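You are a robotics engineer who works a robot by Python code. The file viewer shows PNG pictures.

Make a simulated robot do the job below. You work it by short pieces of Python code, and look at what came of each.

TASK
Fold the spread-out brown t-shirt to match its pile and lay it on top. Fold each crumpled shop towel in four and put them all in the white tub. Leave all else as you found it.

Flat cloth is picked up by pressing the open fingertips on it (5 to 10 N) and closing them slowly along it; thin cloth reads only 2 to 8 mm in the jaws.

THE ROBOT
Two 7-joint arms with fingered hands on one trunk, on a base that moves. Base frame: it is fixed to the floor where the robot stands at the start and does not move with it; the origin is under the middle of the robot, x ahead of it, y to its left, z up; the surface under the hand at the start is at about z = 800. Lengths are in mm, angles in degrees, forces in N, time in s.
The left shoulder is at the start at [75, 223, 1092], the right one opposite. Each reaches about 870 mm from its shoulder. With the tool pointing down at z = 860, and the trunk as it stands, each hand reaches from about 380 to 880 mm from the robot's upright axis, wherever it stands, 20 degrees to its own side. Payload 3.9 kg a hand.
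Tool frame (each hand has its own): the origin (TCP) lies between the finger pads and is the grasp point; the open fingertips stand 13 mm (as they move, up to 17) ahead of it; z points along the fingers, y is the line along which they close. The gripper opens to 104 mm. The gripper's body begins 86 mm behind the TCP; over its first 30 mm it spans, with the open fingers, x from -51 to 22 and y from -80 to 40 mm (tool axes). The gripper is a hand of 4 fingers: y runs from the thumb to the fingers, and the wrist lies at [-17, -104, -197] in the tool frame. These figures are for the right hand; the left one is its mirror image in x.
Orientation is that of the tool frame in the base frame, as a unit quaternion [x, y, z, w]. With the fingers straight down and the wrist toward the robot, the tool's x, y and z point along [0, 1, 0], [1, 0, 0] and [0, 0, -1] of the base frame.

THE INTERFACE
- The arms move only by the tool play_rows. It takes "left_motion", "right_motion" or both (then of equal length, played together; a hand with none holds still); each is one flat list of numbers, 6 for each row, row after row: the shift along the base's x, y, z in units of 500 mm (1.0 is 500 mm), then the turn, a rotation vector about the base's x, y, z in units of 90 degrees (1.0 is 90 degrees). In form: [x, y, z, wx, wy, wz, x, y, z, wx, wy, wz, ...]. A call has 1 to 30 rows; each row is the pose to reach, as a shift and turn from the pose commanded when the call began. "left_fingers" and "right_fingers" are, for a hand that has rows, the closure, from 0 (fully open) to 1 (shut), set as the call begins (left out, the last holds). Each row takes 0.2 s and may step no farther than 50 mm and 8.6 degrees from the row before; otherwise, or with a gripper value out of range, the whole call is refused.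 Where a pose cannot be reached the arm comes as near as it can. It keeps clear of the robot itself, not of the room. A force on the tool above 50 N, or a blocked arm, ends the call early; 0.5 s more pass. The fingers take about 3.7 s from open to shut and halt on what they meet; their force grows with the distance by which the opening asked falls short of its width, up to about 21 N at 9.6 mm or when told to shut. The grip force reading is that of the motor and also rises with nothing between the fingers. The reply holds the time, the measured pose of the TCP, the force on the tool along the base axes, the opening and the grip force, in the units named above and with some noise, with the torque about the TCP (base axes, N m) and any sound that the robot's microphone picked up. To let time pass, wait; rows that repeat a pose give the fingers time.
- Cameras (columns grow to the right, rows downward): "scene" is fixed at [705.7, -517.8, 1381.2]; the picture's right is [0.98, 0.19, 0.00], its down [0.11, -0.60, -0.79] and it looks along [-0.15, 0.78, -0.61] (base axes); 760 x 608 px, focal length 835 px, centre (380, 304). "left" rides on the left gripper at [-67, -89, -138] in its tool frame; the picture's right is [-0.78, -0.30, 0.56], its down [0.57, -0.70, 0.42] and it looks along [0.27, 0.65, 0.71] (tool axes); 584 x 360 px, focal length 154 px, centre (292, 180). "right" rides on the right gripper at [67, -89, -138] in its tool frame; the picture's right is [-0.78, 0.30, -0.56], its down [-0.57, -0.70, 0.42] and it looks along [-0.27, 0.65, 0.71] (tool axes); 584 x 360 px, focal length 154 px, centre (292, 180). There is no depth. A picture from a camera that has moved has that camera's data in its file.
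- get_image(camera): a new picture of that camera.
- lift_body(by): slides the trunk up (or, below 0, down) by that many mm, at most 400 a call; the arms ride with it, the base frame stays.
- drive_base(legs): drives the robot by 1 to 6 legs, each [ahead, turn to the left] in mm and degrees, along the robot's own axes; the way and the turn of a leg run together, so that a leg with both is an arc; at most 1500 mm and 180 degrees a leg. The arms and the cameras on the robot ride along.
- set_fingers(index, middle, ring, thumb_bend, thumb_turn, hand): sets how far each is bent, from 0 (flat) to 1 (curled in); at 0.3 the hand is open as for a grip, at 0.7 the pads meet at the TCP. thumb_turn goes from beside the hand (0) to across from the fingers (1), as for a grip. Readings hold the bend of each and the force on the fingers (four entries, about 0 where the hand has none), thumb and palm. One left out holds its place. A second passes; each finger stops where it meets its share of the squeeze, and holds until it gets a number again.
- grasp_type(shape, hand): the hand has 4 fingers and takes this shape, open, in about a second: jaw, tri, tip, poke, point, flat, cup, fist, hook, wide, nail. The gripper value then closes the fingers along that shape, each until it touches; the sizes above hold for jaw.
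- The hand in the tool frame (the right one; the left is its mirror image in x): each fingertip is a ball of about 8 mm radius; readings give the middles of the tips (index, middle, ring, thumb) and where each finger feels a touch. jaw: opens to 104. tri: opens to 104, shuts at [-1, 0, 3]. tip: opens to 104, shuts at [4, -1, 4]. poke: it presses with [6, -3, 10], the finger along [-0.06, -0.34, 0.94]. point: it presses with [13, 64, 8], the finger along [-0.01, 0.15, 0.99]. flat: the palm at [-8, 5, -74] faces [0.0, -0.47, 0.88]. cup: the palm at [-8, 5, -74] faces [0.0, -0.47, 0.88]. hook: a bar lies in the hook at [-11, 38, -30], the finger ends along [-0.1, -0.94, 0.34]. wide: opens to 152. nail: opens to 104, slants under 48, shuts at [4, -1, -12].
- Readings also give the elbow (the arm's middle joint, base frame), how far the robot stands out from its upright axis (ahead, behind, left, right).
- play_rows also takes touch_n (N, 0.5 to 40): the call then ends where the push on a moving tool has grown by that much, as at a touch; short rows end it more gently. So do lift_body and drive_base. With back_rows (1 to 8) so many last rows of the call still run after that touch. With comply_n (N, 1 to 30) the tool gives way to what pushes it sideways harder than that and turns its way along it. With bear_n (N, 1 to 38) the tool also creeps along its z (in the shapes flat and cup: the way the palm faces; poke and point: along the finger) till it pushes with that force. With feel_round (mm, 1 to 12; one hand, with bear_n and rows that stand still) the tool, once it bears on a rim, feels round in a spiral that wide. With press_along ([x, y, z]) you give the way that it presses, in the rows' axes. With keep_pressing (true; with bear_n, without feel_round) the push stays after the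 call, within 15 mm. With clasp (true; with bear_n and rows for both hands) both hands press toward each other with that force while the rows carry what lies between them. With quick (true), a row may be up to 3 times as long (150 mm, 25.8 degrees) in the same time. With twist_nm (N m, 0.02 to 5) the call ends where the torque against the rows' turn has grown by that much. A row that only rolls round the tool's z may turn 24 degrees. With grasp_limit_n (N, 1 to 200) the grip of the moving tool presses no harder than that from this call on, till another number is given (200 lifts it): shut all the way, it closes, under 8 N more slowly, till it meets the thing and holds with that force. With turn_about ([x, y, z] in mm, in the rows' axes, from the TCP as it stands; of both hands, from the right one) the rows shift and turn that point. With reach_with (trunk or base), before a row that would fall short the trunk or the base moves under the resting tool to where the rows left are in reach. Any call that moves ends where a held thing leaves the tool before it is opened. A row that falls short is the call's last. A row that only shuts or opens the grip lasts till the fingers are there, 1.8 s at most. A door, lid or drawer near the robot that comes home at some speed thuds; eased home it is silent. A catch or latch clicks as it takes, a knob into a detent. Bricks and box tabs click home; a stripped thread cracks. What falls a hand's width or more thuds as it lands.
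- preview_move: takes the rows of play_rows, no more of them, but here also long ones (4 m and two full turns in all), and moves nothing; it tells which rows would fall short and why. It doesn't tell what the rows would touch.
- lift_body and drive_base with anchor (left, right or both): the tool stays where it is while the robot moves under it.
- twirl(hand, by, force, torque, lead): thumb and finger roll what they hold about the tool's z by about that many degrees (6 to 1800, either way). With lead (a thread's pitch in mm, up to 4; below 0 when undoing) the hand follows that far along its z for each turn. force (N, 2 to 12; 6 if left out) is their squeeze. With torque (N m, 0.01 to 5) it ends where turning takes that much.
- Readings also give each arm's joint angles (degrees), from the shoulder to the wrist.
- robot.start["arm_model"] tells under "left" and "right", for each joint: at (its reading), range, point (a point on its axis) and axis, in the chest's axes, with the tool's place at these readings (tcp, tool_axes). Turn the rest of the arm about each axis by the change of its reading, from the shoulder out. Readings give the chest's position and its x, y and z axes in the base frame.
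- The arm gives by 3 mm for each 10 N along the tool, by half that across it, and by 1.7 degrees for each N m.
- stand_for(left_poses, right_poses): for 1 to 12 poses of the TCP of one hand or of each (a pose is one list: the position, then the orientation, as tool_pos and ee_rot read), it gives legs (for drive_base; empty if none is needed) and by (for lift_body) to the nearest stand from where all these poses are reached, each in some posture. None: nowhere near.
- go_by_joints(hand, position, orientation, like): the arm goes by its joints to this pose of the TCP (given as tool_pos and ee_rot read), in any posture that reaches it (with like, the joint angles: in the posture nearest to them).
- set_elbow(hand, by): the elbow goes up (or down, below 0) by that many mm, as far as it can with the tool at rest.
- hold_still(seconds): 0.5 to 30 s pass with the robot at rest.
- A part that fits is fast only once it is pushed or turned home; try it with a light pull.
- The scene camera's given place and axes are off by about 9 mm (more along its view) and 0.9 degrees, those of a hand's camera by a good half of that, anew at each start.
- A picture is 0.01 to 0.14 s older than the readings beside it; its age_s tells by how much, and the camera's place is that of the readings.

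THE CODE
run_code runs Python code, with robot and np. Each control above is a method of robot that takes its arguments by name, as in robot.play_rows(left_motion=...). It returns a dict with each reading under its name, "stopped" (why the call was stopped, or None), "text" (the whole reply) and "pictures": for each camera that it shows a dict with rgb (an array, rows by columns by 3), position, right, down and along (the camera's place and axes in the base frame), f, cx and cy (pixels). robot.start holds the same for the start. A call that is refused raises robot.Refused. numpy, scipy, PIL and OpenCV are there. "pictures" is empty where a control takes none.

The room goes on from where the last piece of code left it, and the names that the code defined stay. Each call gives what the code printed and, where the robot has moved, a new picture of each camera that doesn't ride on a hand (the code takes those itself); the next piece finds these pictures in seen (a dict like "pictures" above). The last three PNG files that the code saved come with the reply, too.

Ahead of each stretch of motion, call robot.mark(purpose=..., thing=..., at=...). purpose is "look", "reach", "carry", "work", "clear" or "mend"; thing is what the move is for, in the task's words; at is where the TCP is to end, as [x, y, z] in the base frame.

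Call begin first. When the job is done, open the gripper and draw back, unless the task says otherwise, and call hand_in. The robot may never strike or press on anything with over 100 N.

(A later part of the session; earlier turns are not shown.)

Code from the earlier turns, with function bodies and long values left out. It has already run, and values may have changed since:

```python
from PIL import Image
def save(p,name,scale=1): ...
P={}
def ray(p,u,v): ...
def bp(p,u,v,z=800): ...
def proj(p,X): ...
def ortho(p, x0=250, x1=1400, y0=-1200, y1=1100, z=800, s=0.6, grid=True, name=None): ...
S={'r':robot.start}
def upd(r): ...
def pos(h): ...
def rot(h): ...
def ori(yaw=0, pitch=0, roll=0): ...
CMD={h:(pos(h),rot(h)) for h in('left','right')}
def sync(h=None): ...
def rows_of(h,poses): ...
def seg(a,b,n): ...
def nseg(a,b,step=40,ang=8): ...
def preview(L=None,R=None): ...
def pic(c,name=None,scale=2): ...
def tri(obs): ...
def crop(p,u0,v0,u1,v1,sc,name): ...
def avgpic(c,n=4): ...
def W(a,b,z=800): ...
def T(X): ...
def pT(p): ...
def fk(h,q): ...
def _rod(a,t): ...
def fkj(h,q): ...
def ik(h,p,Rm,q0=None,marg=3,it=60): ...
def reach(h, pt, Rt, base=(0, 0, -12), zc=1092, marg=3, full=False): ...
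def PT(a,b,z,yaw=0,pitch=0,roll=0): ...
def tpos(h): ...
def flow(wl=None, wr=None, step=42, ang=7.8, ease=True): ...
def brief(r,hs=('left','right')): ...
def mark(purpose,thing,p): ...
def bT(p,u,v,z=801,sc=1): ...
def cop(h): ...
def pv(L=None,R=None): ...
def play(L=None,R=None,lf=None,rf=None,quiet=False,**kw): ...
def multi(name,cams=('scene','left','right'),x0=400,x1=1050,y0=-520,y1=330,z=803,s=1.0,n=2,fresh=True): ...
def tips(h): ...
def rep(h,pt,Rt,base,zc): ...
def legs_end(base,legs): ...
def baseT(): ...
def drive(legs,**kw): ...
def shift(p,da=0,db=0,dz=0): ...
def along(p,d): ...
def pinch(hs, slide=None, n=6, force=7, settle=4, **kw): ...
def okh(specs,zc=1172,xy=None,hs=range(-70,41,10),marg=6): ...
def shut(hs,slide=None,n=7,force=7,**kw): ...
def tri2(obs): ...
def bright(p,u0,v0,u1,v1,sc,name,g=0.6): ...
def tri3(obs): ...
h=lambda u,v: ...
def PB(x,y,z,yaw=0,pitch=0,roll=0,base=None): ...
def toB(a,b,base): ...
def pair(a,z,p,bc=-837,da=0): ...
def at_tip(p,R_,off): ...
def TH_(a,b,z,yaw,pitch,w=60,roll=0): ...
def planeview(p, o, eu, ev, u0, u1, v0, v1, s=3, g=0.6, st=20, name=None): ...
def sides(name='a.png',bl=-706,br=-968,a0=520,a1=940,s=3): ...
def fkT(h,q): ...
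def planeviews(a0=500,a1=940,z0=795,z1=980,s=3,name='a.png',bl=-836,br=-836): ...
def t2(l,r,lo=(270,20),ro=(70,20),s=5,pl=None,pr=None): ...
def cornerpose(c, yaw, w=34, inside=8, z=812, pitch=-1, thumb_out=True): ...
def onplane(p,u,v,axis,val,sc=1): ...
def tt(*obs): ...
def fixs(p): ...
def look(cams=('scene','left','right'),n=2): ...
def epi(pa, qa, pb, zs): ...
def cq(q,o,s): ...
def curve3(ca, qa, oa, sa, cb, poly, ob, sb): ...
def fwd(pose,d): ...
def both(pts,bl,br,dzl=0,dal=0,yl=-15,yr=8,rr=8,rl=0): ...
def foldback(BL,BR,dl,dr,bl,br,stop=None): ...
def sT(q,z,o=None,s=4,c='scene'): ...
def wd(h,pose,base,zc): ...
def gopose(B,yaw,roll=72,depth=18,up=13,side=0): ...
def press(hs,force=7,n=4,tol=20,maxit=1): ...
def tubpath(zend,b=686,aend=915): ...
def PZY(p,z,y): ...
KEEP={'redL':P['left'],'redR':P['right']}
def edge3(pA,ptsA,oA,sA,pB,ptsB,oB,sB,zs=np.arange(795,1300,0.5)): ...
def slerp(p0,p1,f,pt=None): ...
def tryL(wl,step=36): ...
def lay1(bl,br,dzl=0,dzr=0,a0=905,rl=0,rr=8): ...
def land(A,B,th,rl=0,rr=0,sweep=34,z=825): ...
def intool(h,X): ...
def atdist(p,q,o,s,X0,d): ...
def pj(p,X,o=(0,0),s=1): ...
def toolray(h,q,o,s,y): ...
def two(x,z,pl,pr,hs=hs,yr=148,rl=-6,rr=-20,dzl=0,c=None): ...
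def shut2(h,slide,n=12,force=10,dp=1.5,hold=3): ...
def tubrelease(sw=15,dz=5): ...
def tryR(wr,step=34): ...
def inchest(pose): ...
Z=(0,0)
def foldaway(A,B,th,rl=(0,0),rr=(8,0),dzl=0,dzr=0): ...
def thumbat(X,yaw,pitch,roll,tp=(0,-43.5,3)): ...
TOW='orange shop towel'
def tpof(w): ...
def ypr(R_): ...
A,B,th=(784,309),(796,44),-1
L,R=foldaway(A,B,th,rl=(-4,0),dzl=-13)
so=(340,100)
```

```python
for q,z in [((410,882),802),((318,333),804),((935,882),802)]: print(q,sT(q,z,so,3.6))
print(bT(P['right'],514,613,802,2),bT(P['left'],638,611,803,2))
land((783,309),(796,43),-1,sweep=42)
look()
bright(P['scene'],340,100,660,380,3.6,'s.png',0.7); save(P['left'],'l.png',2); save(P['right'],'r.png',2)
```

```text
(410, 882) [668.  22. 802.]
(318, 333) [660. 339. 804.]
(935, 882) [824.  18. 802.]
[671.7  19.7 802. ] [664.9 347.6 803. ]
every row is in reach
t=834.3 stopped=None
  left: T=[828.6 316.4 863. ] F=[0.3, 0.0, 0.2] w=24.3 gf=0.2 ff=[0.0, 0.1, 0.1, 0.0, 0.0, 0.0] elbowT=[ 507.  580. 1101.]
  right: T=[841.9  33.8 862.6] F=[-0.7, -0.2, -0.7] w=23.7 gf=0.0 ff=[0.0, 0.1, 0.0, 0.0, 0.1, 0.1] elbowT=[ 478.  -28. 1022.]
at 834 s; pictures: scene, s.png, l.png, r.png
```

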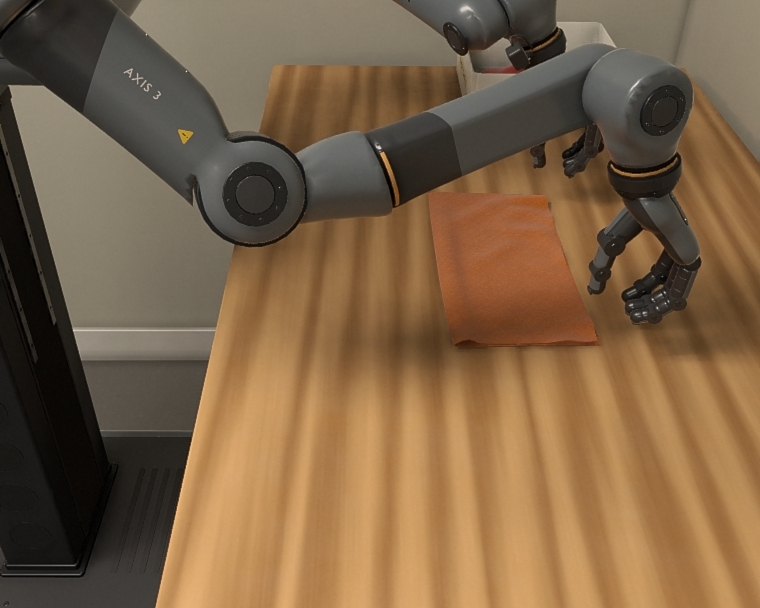

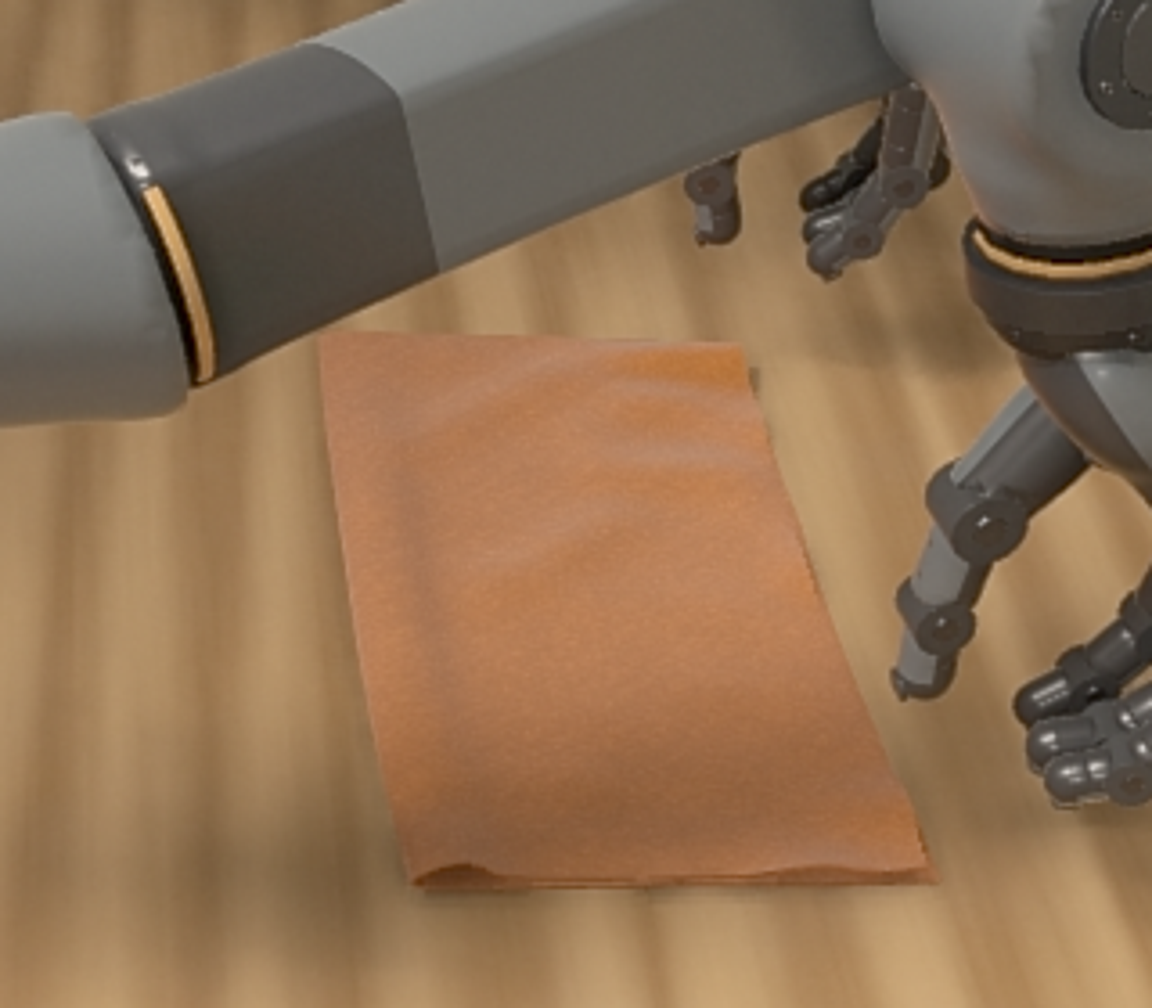

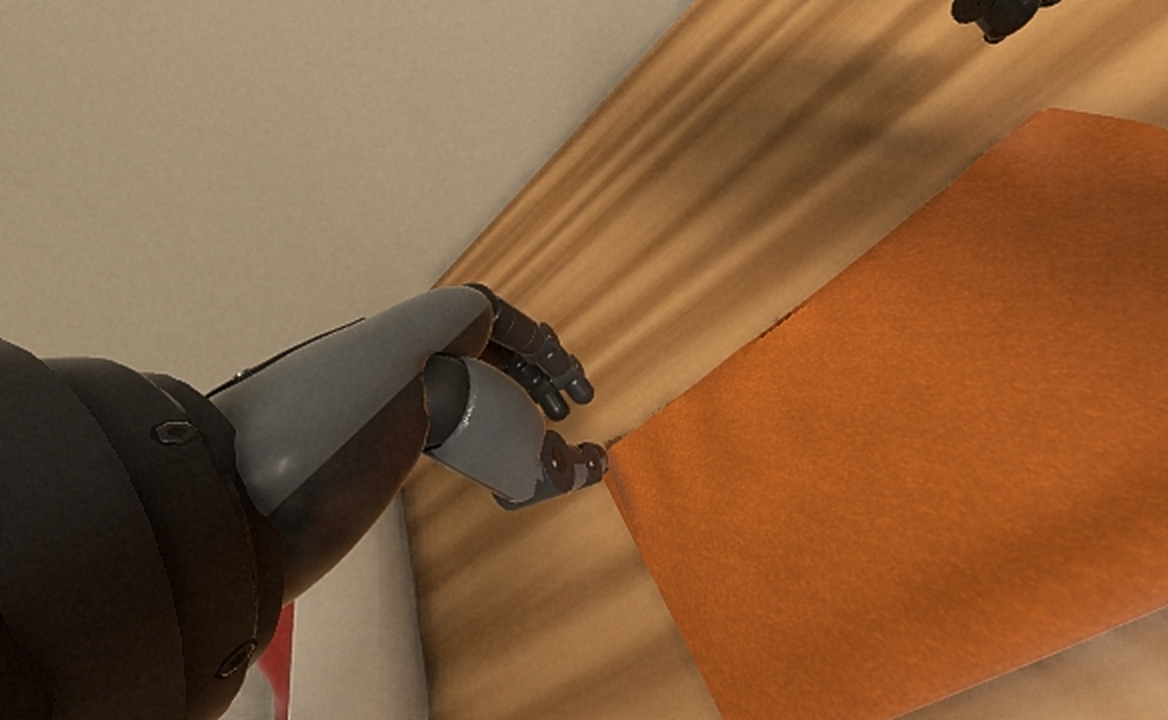

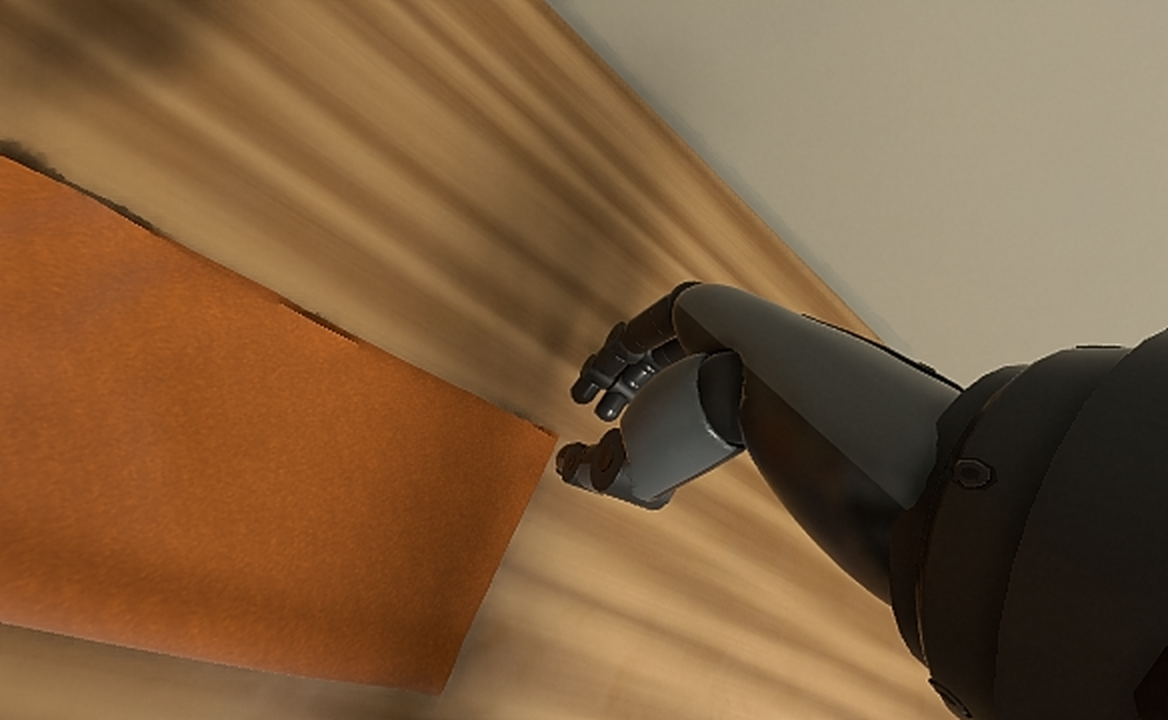

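```python
print([sT(q,z,so,3.6) for q,z in [((412,884),802),((320,333),804),((937,882),802),((742,343),804)]])
g=PT(749,185,817,-91,-0.2)
wl=[PT(812,290,880,-27,-5),PT(775,222,872,-67,0),PT(751,189,845,-89,0),g]
wr=[PT(800,-10,900,6,-4,8),PT(730,-90,948,11,4,19),PT(655,-140,975,14,9,28),PT(610,-160,985,15,10,32)]
L,R=flow(wl,wr,step=30); print(len(L))
if pv(L,R):
    mark('reach',TOW,g); play(L,R,lf=0.50)
look()
bright(P['scene'],340,100,660,380,3.6,'s.png',0.7); save(P['left'],'l.png',2)
im=ortho(pT(P['left']),x0=620,x1=860,y0=-10,y1=370,z=803,s=2.6); Image.fromarray((255*(im/255.)**0.7).astype(np.uint8)).save('o.png')
print(tips('left'))
```

```text
[array([669.,  21., 802.]), array([661., 339., 804.]), array([824.,  18., 802.]), array([820., 328., 804.])]
14
every row is in reach
t=837.7 stopped=None
  left: T=[748.5 184.4 816.6] F=[0.5, 0.0, -0.7] w=51.7 gf=0.1 ff=[0.0, 0.0, 0.0, 0.0, 0.0, 0.1] elbowT=[ 532.  535. 1106.]
  right: T=[ 610.6 -160.7  984.3] F=[-0.6, -0.4, 0.1] w=23.7 gf=0.2 ff=[0.0, 0.0, 0.0, 0.0, 0.0, 0.1] elbowT=[ 252. -119.  961.]
[[737. 151. 813.]
 [759. 151. 812.]
 [780. 150. 815.]
 [749. 220. 814.]]
at 838 s; pictures: scene, s.png, l.png, o.png
```

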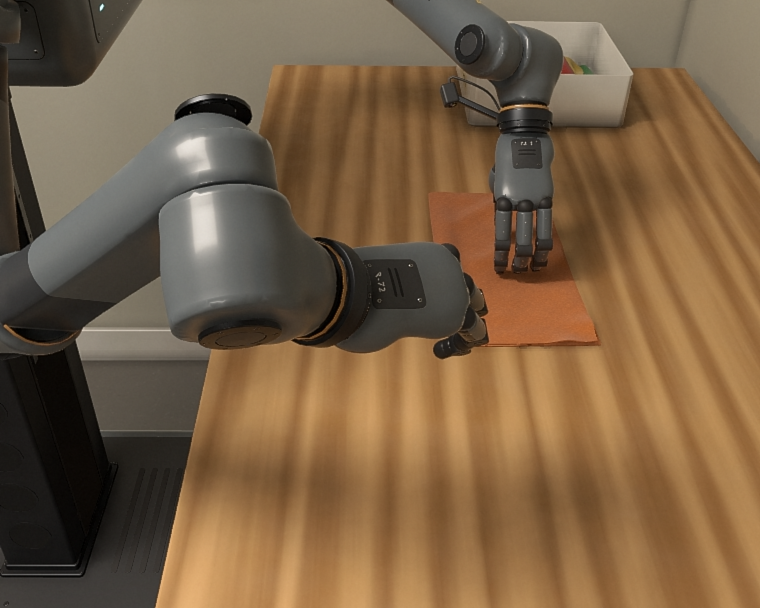

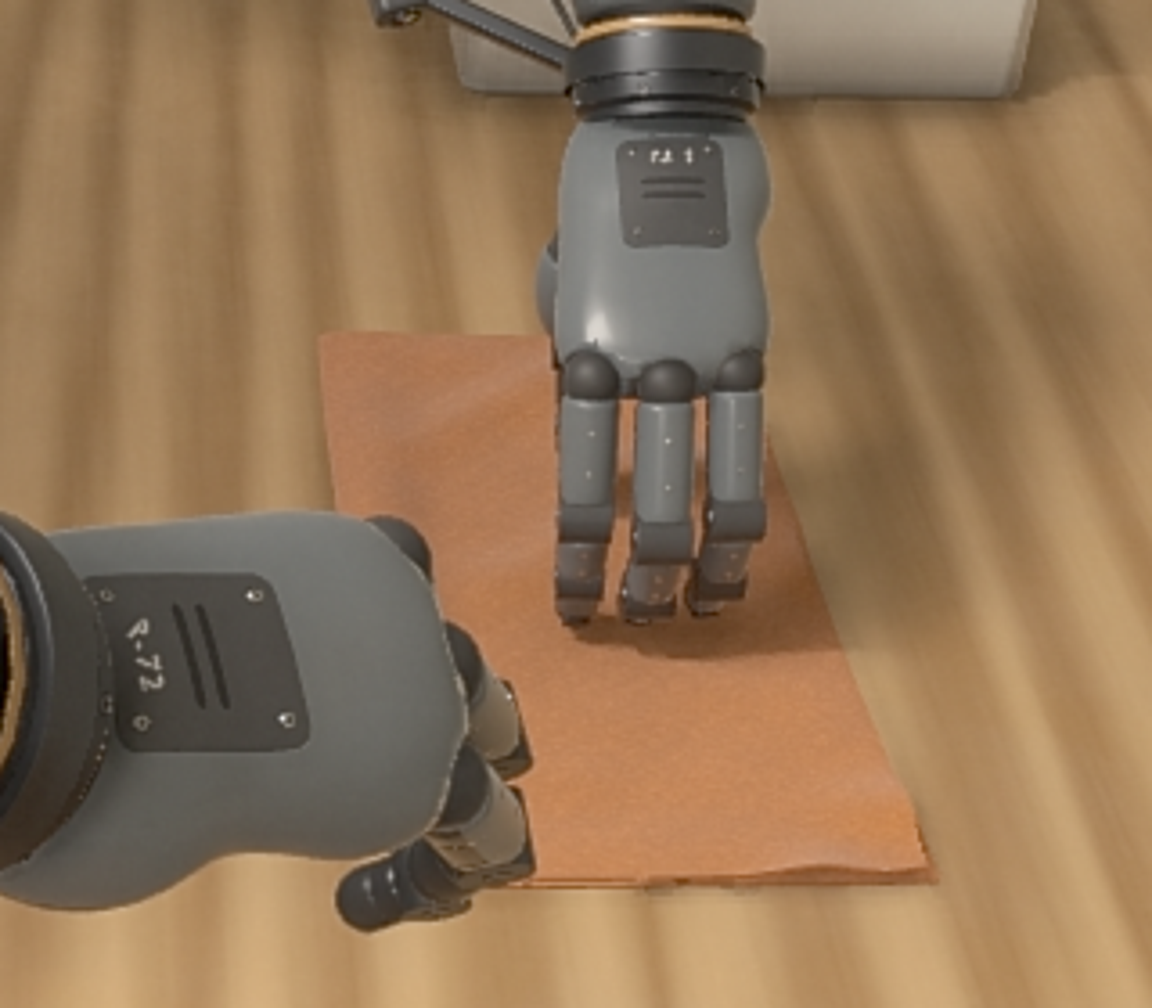

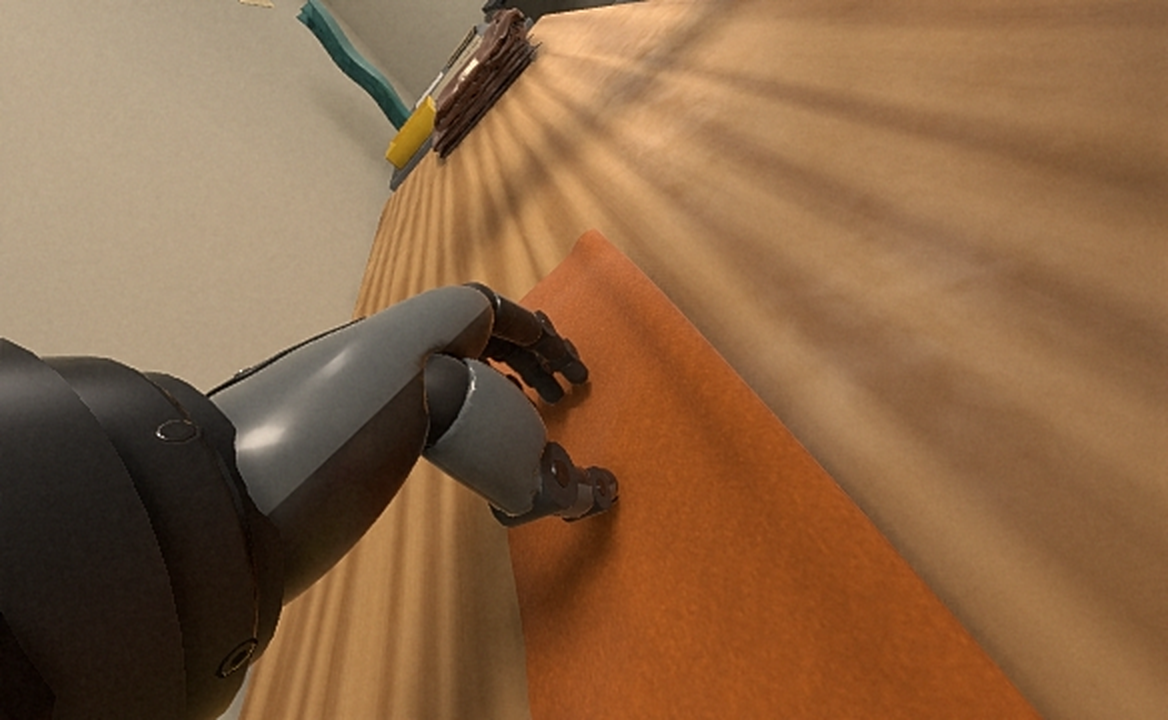

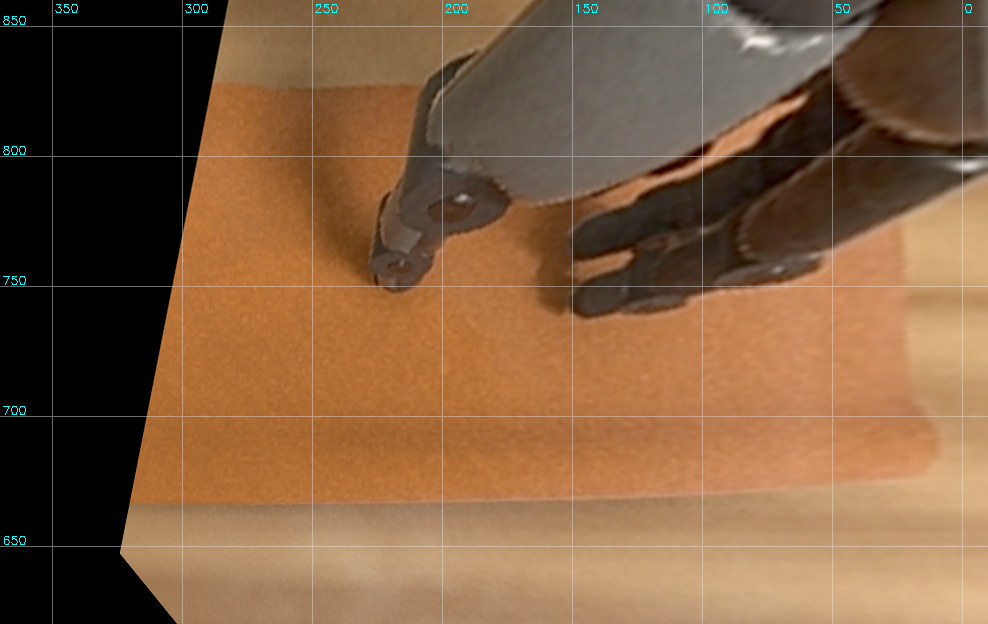

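```python
look(['scene','left'])
save(P['scene'],'s.png',1.5)
save(P['left'],'l.png',2)
```

```text
at 838 s; pictures: s.png, l.png
```

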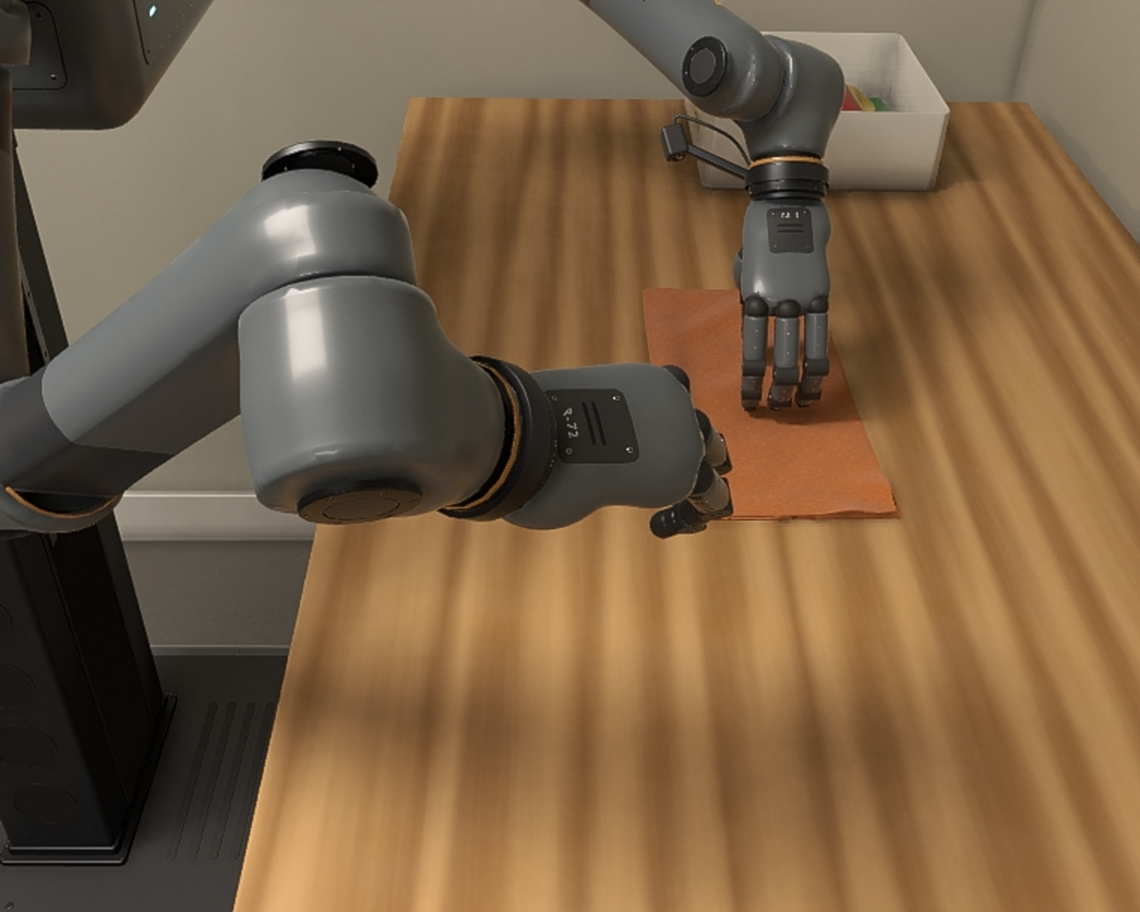

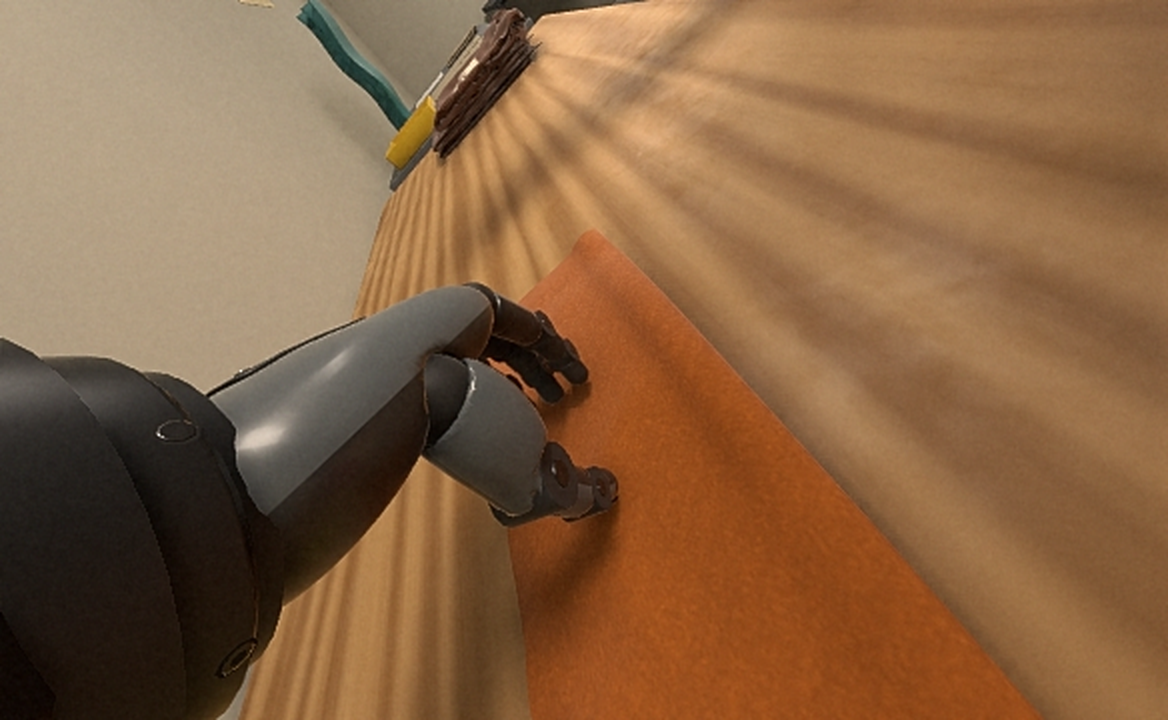

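```python
mark('work',TOW,CMD['left'])
c=press(['left'],10)
print(tips('left'))
```

```text
t=839.0 stopped=None
  left: T=[748.7 184.2 810.6] F=[-1.3, 1.4, 10.6] w=52.3 gf=0.1 ff=[0.0, 0.1, 0.1, 0.1, 0.1, 0.0] elbowT=[ 530.  532. 1103.]
{'left': array([-11.,  10.])}
[[738. 151. 806.]
 [760. 150. 807.]
 [781. 149. 809.]
 [750. 221. 808.]]
at 839 s; pictures: scene
```

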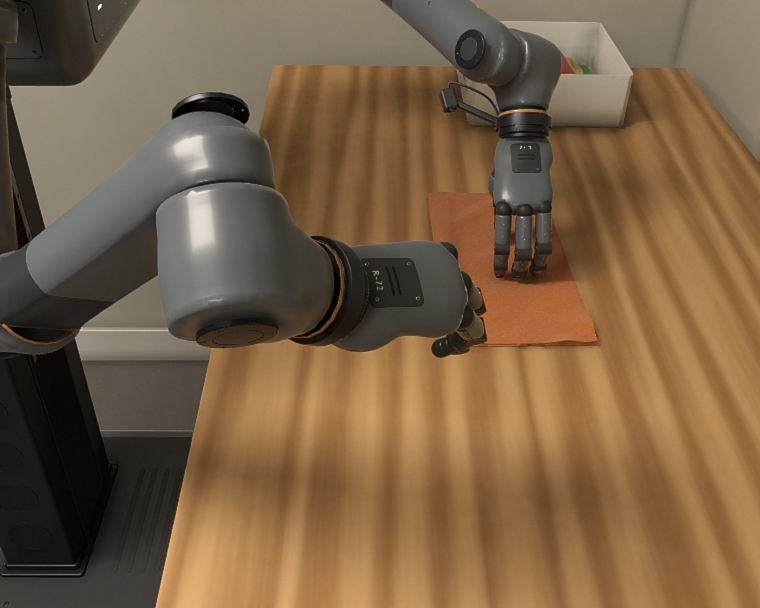

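```python
r=shut2('left',slide=-24,n=9)
look(['scene','left'])
bright(P['scene'],400,160,640,370,4,'s.png',1.0)
bright(P['left'],180,90,420,330,4,'l.png',1.0)
```

```text
t=842.0 stopped=None
  left: T=[750.7 209.5 812.3] F=[2.4, 0.6, 2.8] w=0.0 gf=20.5 ff=[0.0, 0.0, 0.1, 0.0, 0.0, 0.1] elbowT=[ 523.  551. 1102.]
[-70.  95.] [[-6.9, 6.3, 4.2], [11.3, 5.2, 4.0], [29.6, 2.3, 0.7], [0.8, -12.7, 2.5]]
at 843 s; pictures: scene, s.png, l.png
```

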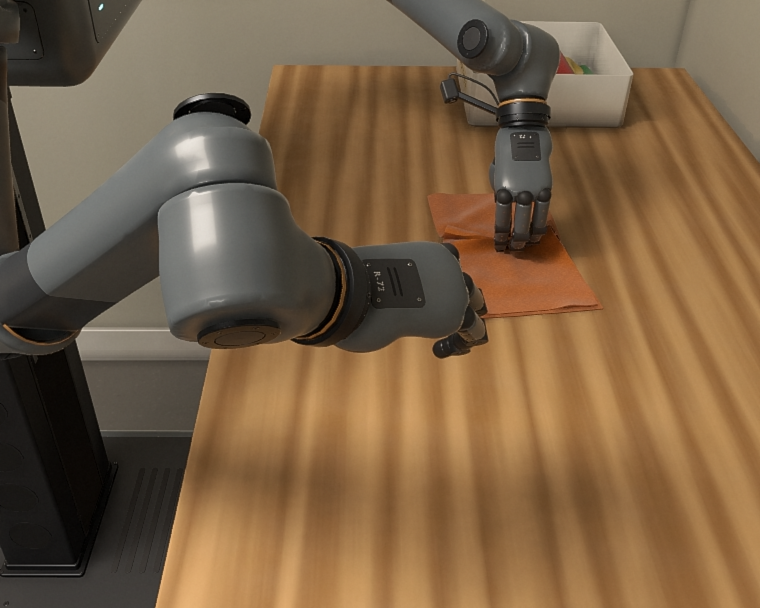

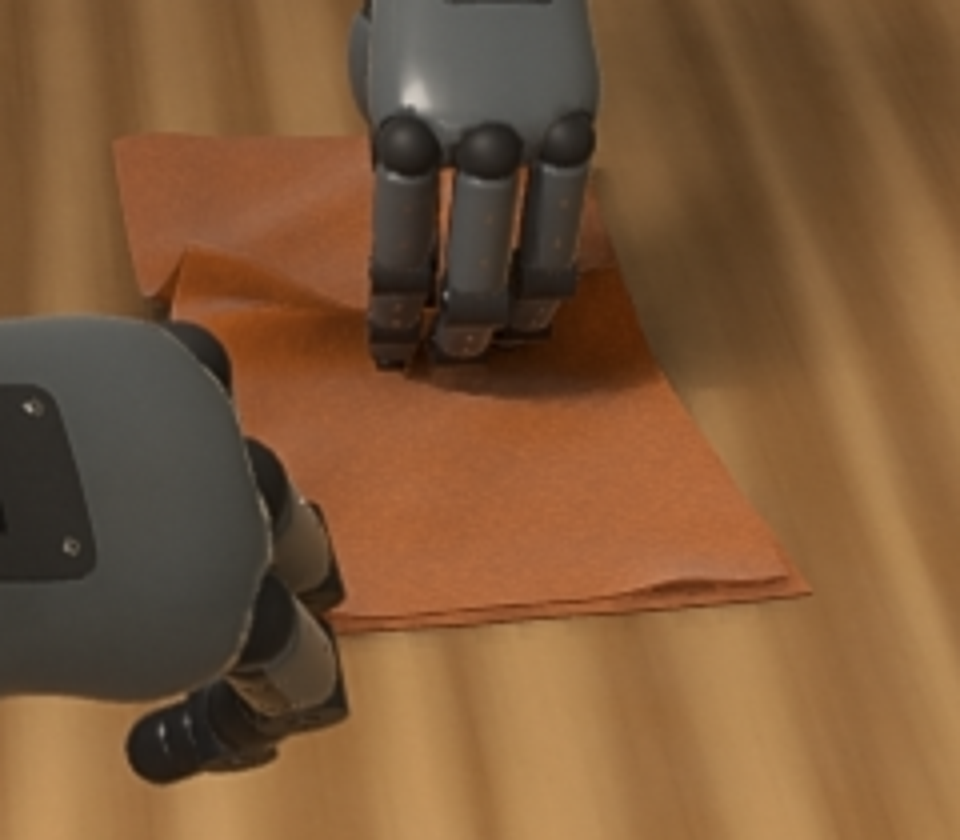

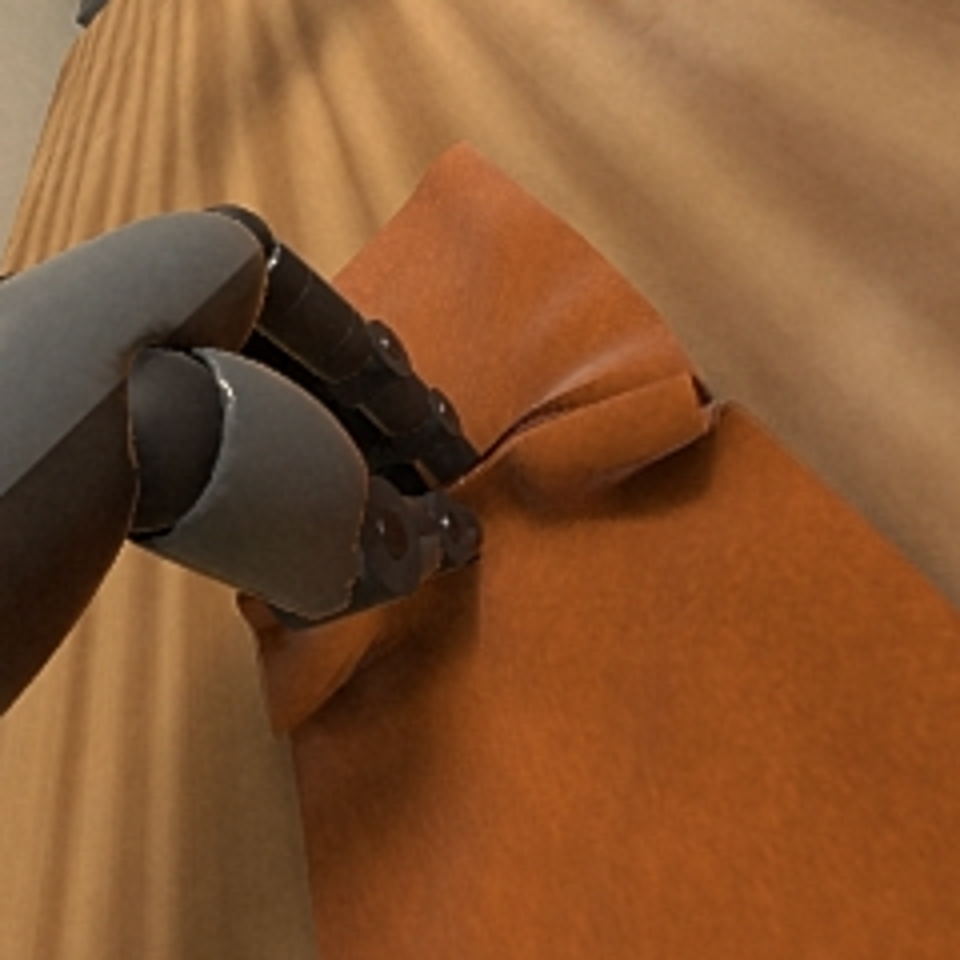

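```python
g=PT(749,206,885,-91,2)
mark('carry',TOW,g)
L,_=flow([g],None,step=16)
if pv(L,None): r=play(L,None)
look(['scene','left'])
bright(P['scene'],400,130,640,340,4,'s.png',1.0)
bright(P['left'],180,90,420,330,4,'l.png',1.0)
```

```text
every row is in reach
t=845.4 stopped=None
  left: T=[751.4 204.8 887.4] F=[0.4, 0.0, -0.9] w=0.0 gf=20.8 ff=[0.1, 0.0, 0.0, 0.0, 0.0, 0.0] elbowT=[ 528.  569. 1130.]
at 846 s; pictures: scene, s.png, l.png
```

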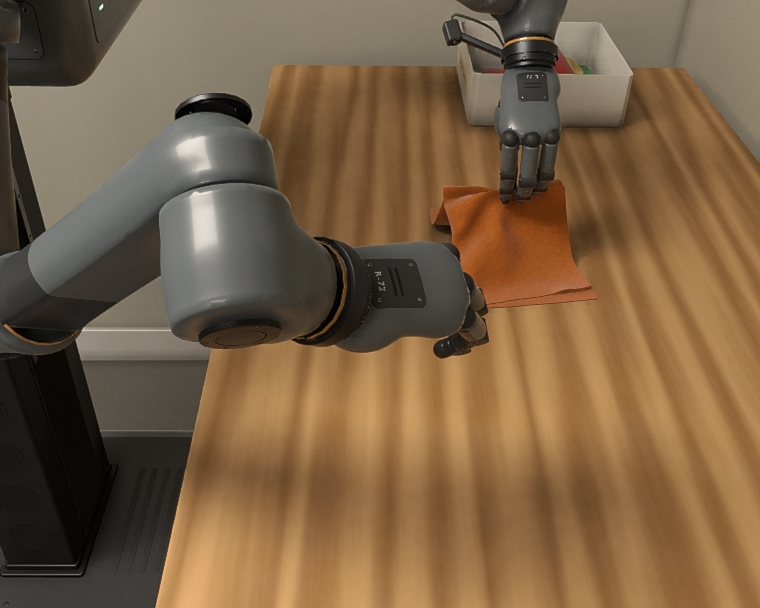

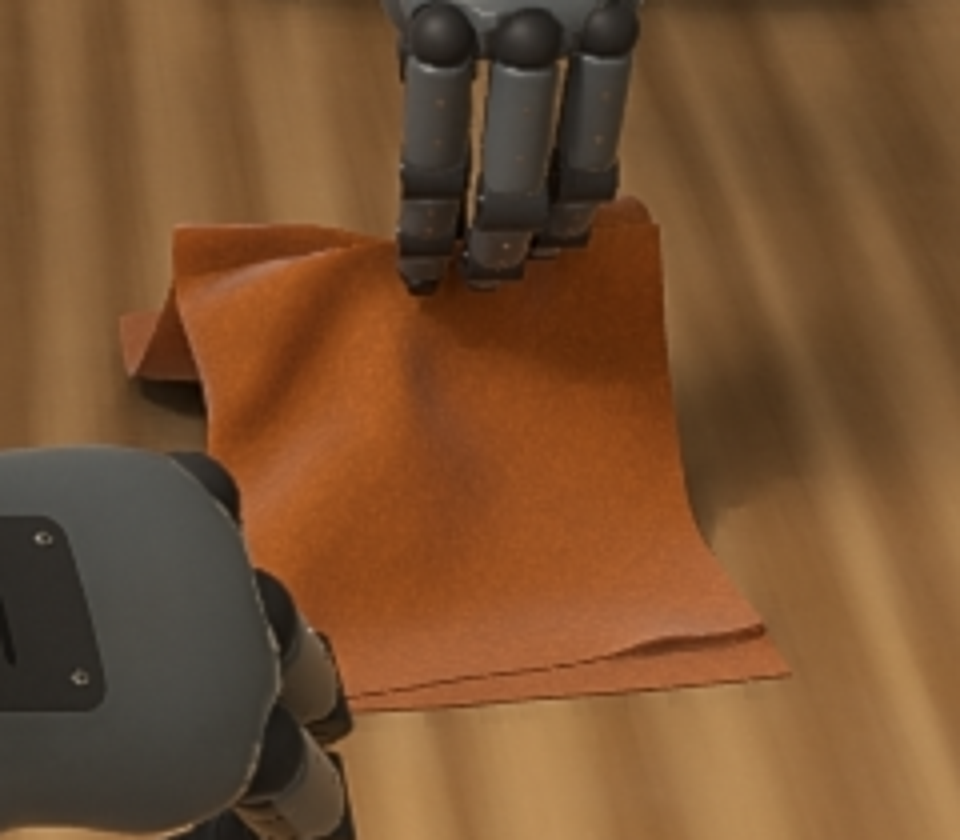

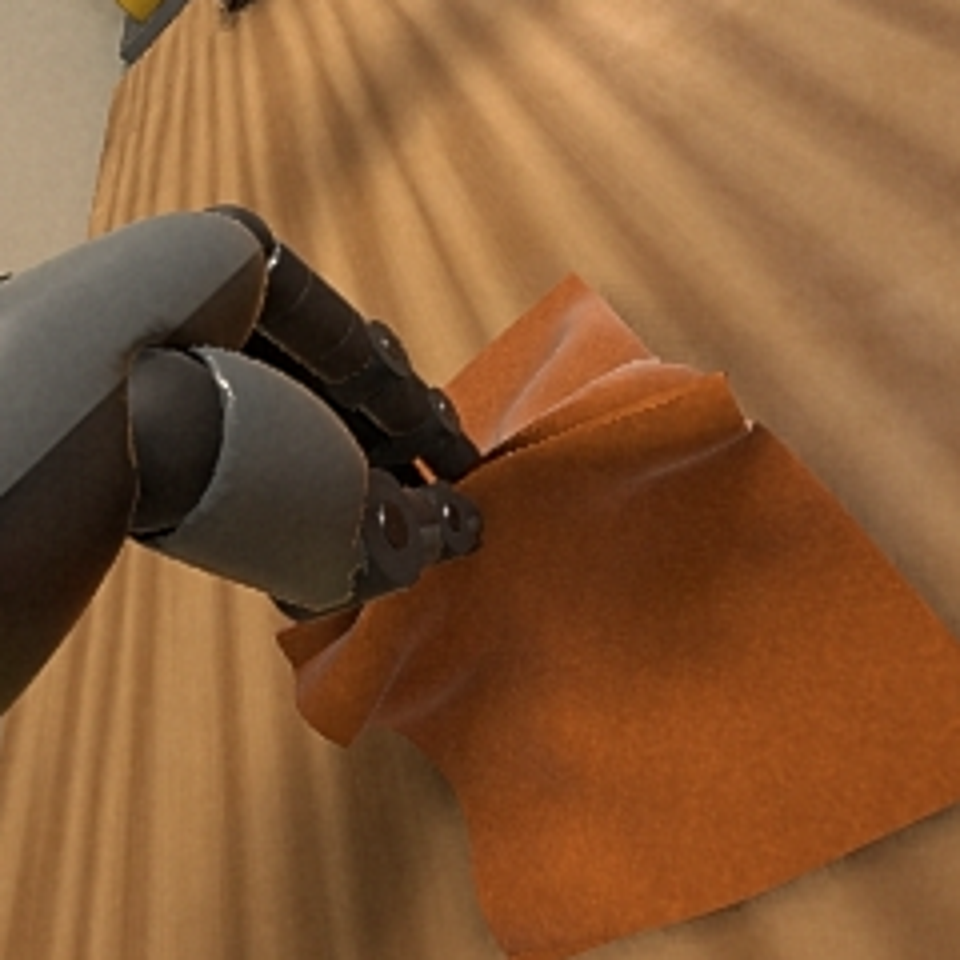

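```python
look(['scene','left','right'],n=4)
save(P['right'],'r.png',2)
save(P['left'],'l.png',2)
bright(P['scene'],420,160,620,320,6,'s.png',0.8)
```

```text
at 846 s; pictures: r.png, l.png, s.png
```

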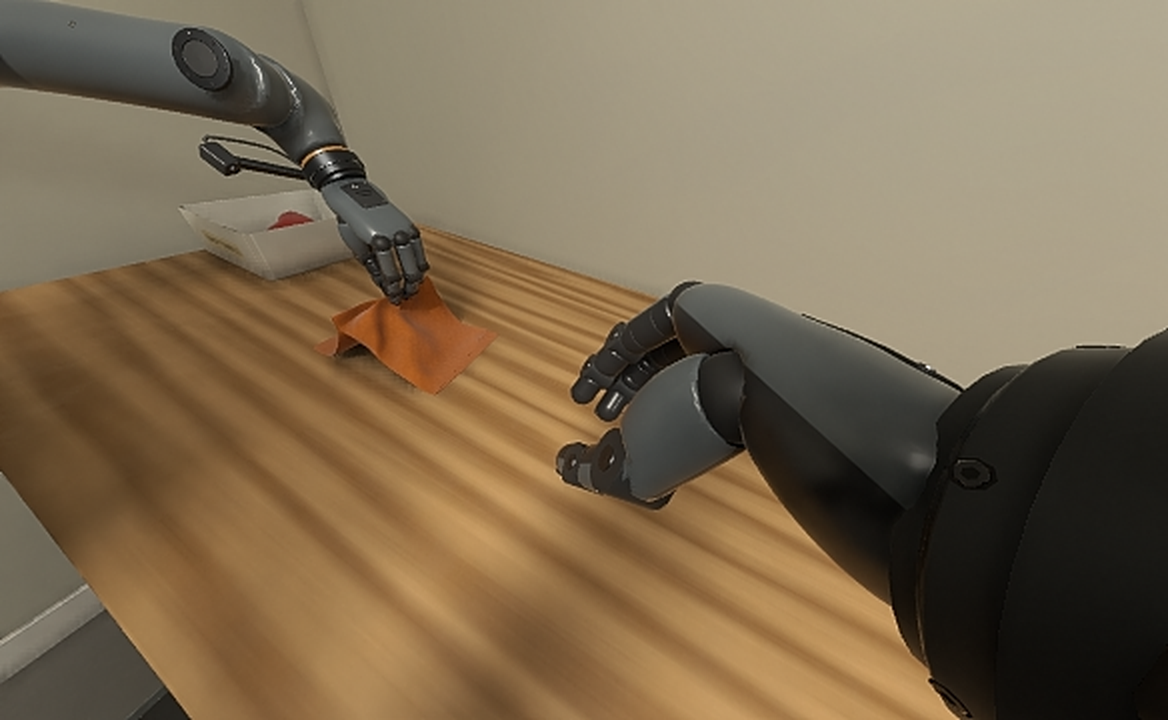

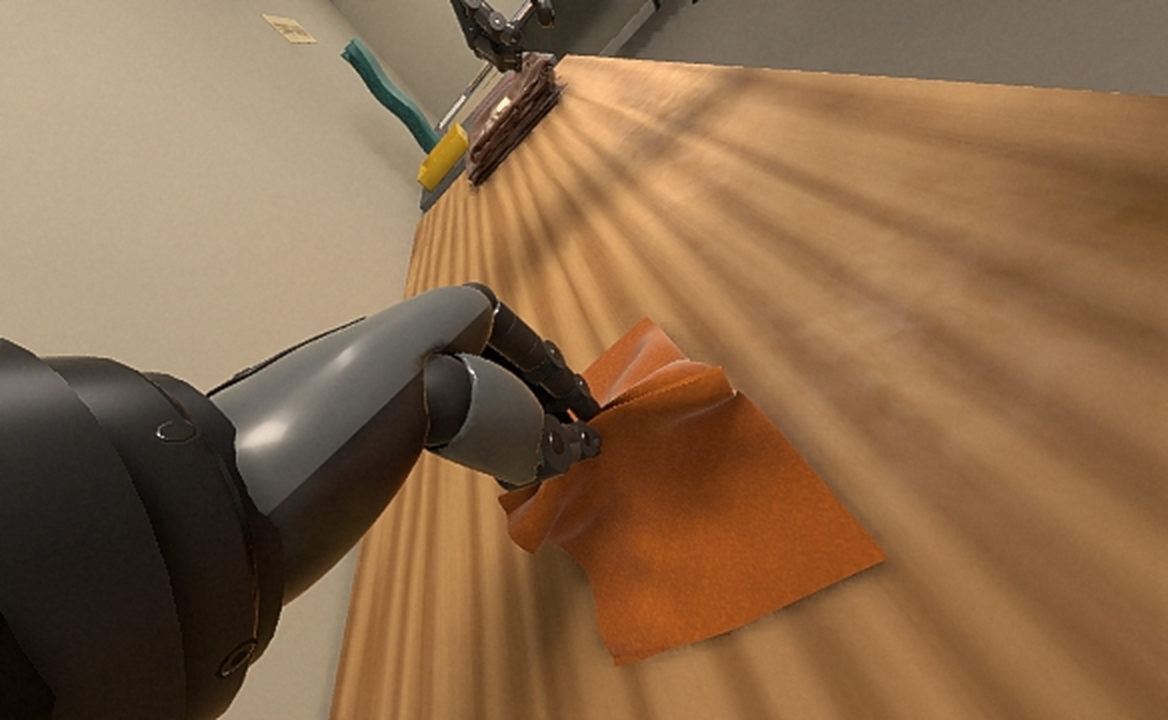

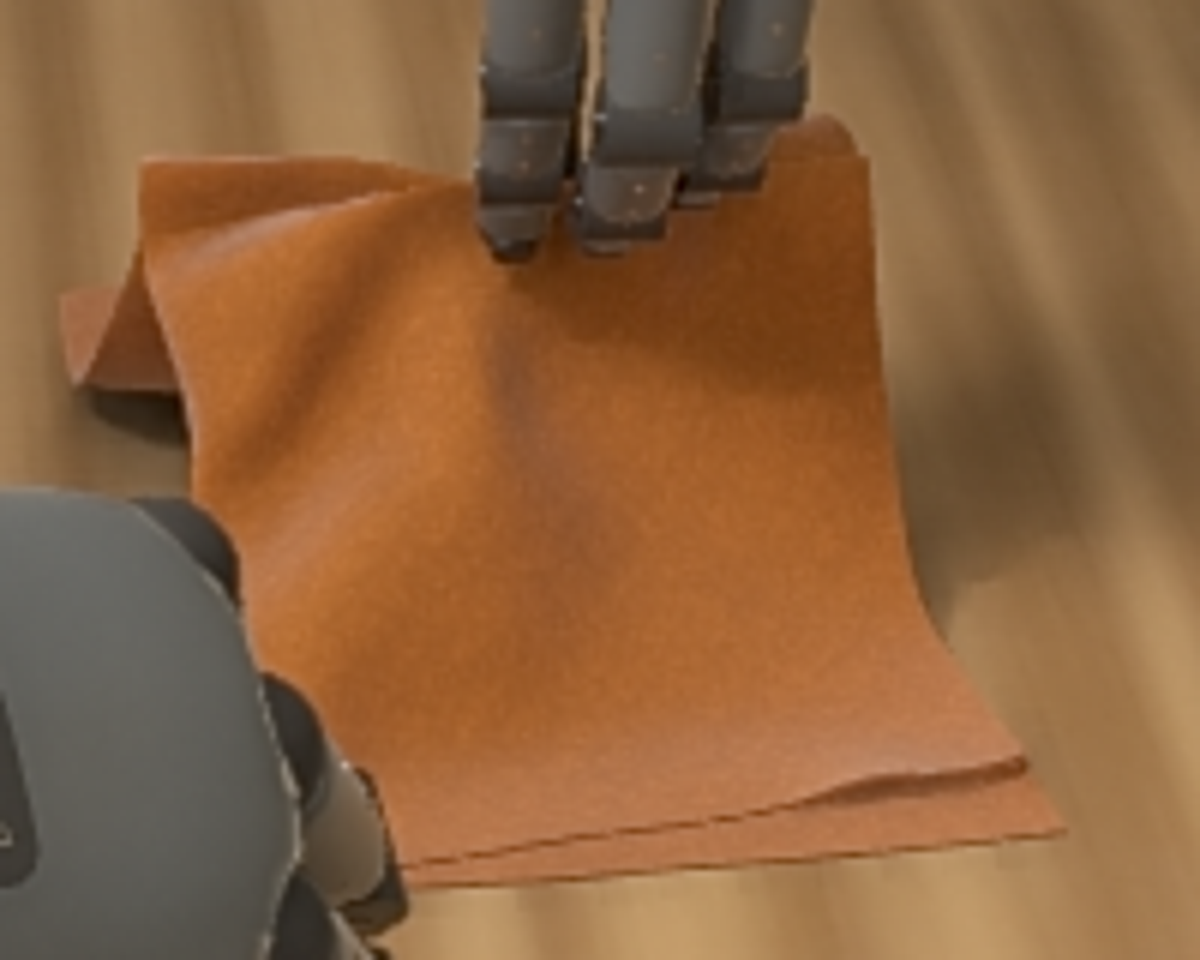

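```python
print(list(KEEP.keys()))
KEEP['o885']={k:P[k] for k in P}
look(['right'],n=8)
bright(P['right'],145,120,265,205,10,'r.png',0.6)
bright(P['left'],235,150,455,345,5,'l.png',0.7)
for q in [(602,308),(597,304),(597,298),(590,287)]:
    print(q, bT(P['scene'],q[0],q[1],801,1))
```

```text
['redL', 'redR', 'tubfront', 'o_a', 'o_s', 't1', 't2', 't3', 't4', 'o_b', 'o_c', 'o_d', 'o_e', 'o_f']
(602, 308) [841.2  82.5 801. ]
(597, 304) [837.1  89.9 801. ]
(597, 298) [839.6 101.1 801. ]
(590, 287) [836.1 122.3 801. ]
at 846 s; pictures: r.png, l.png
```

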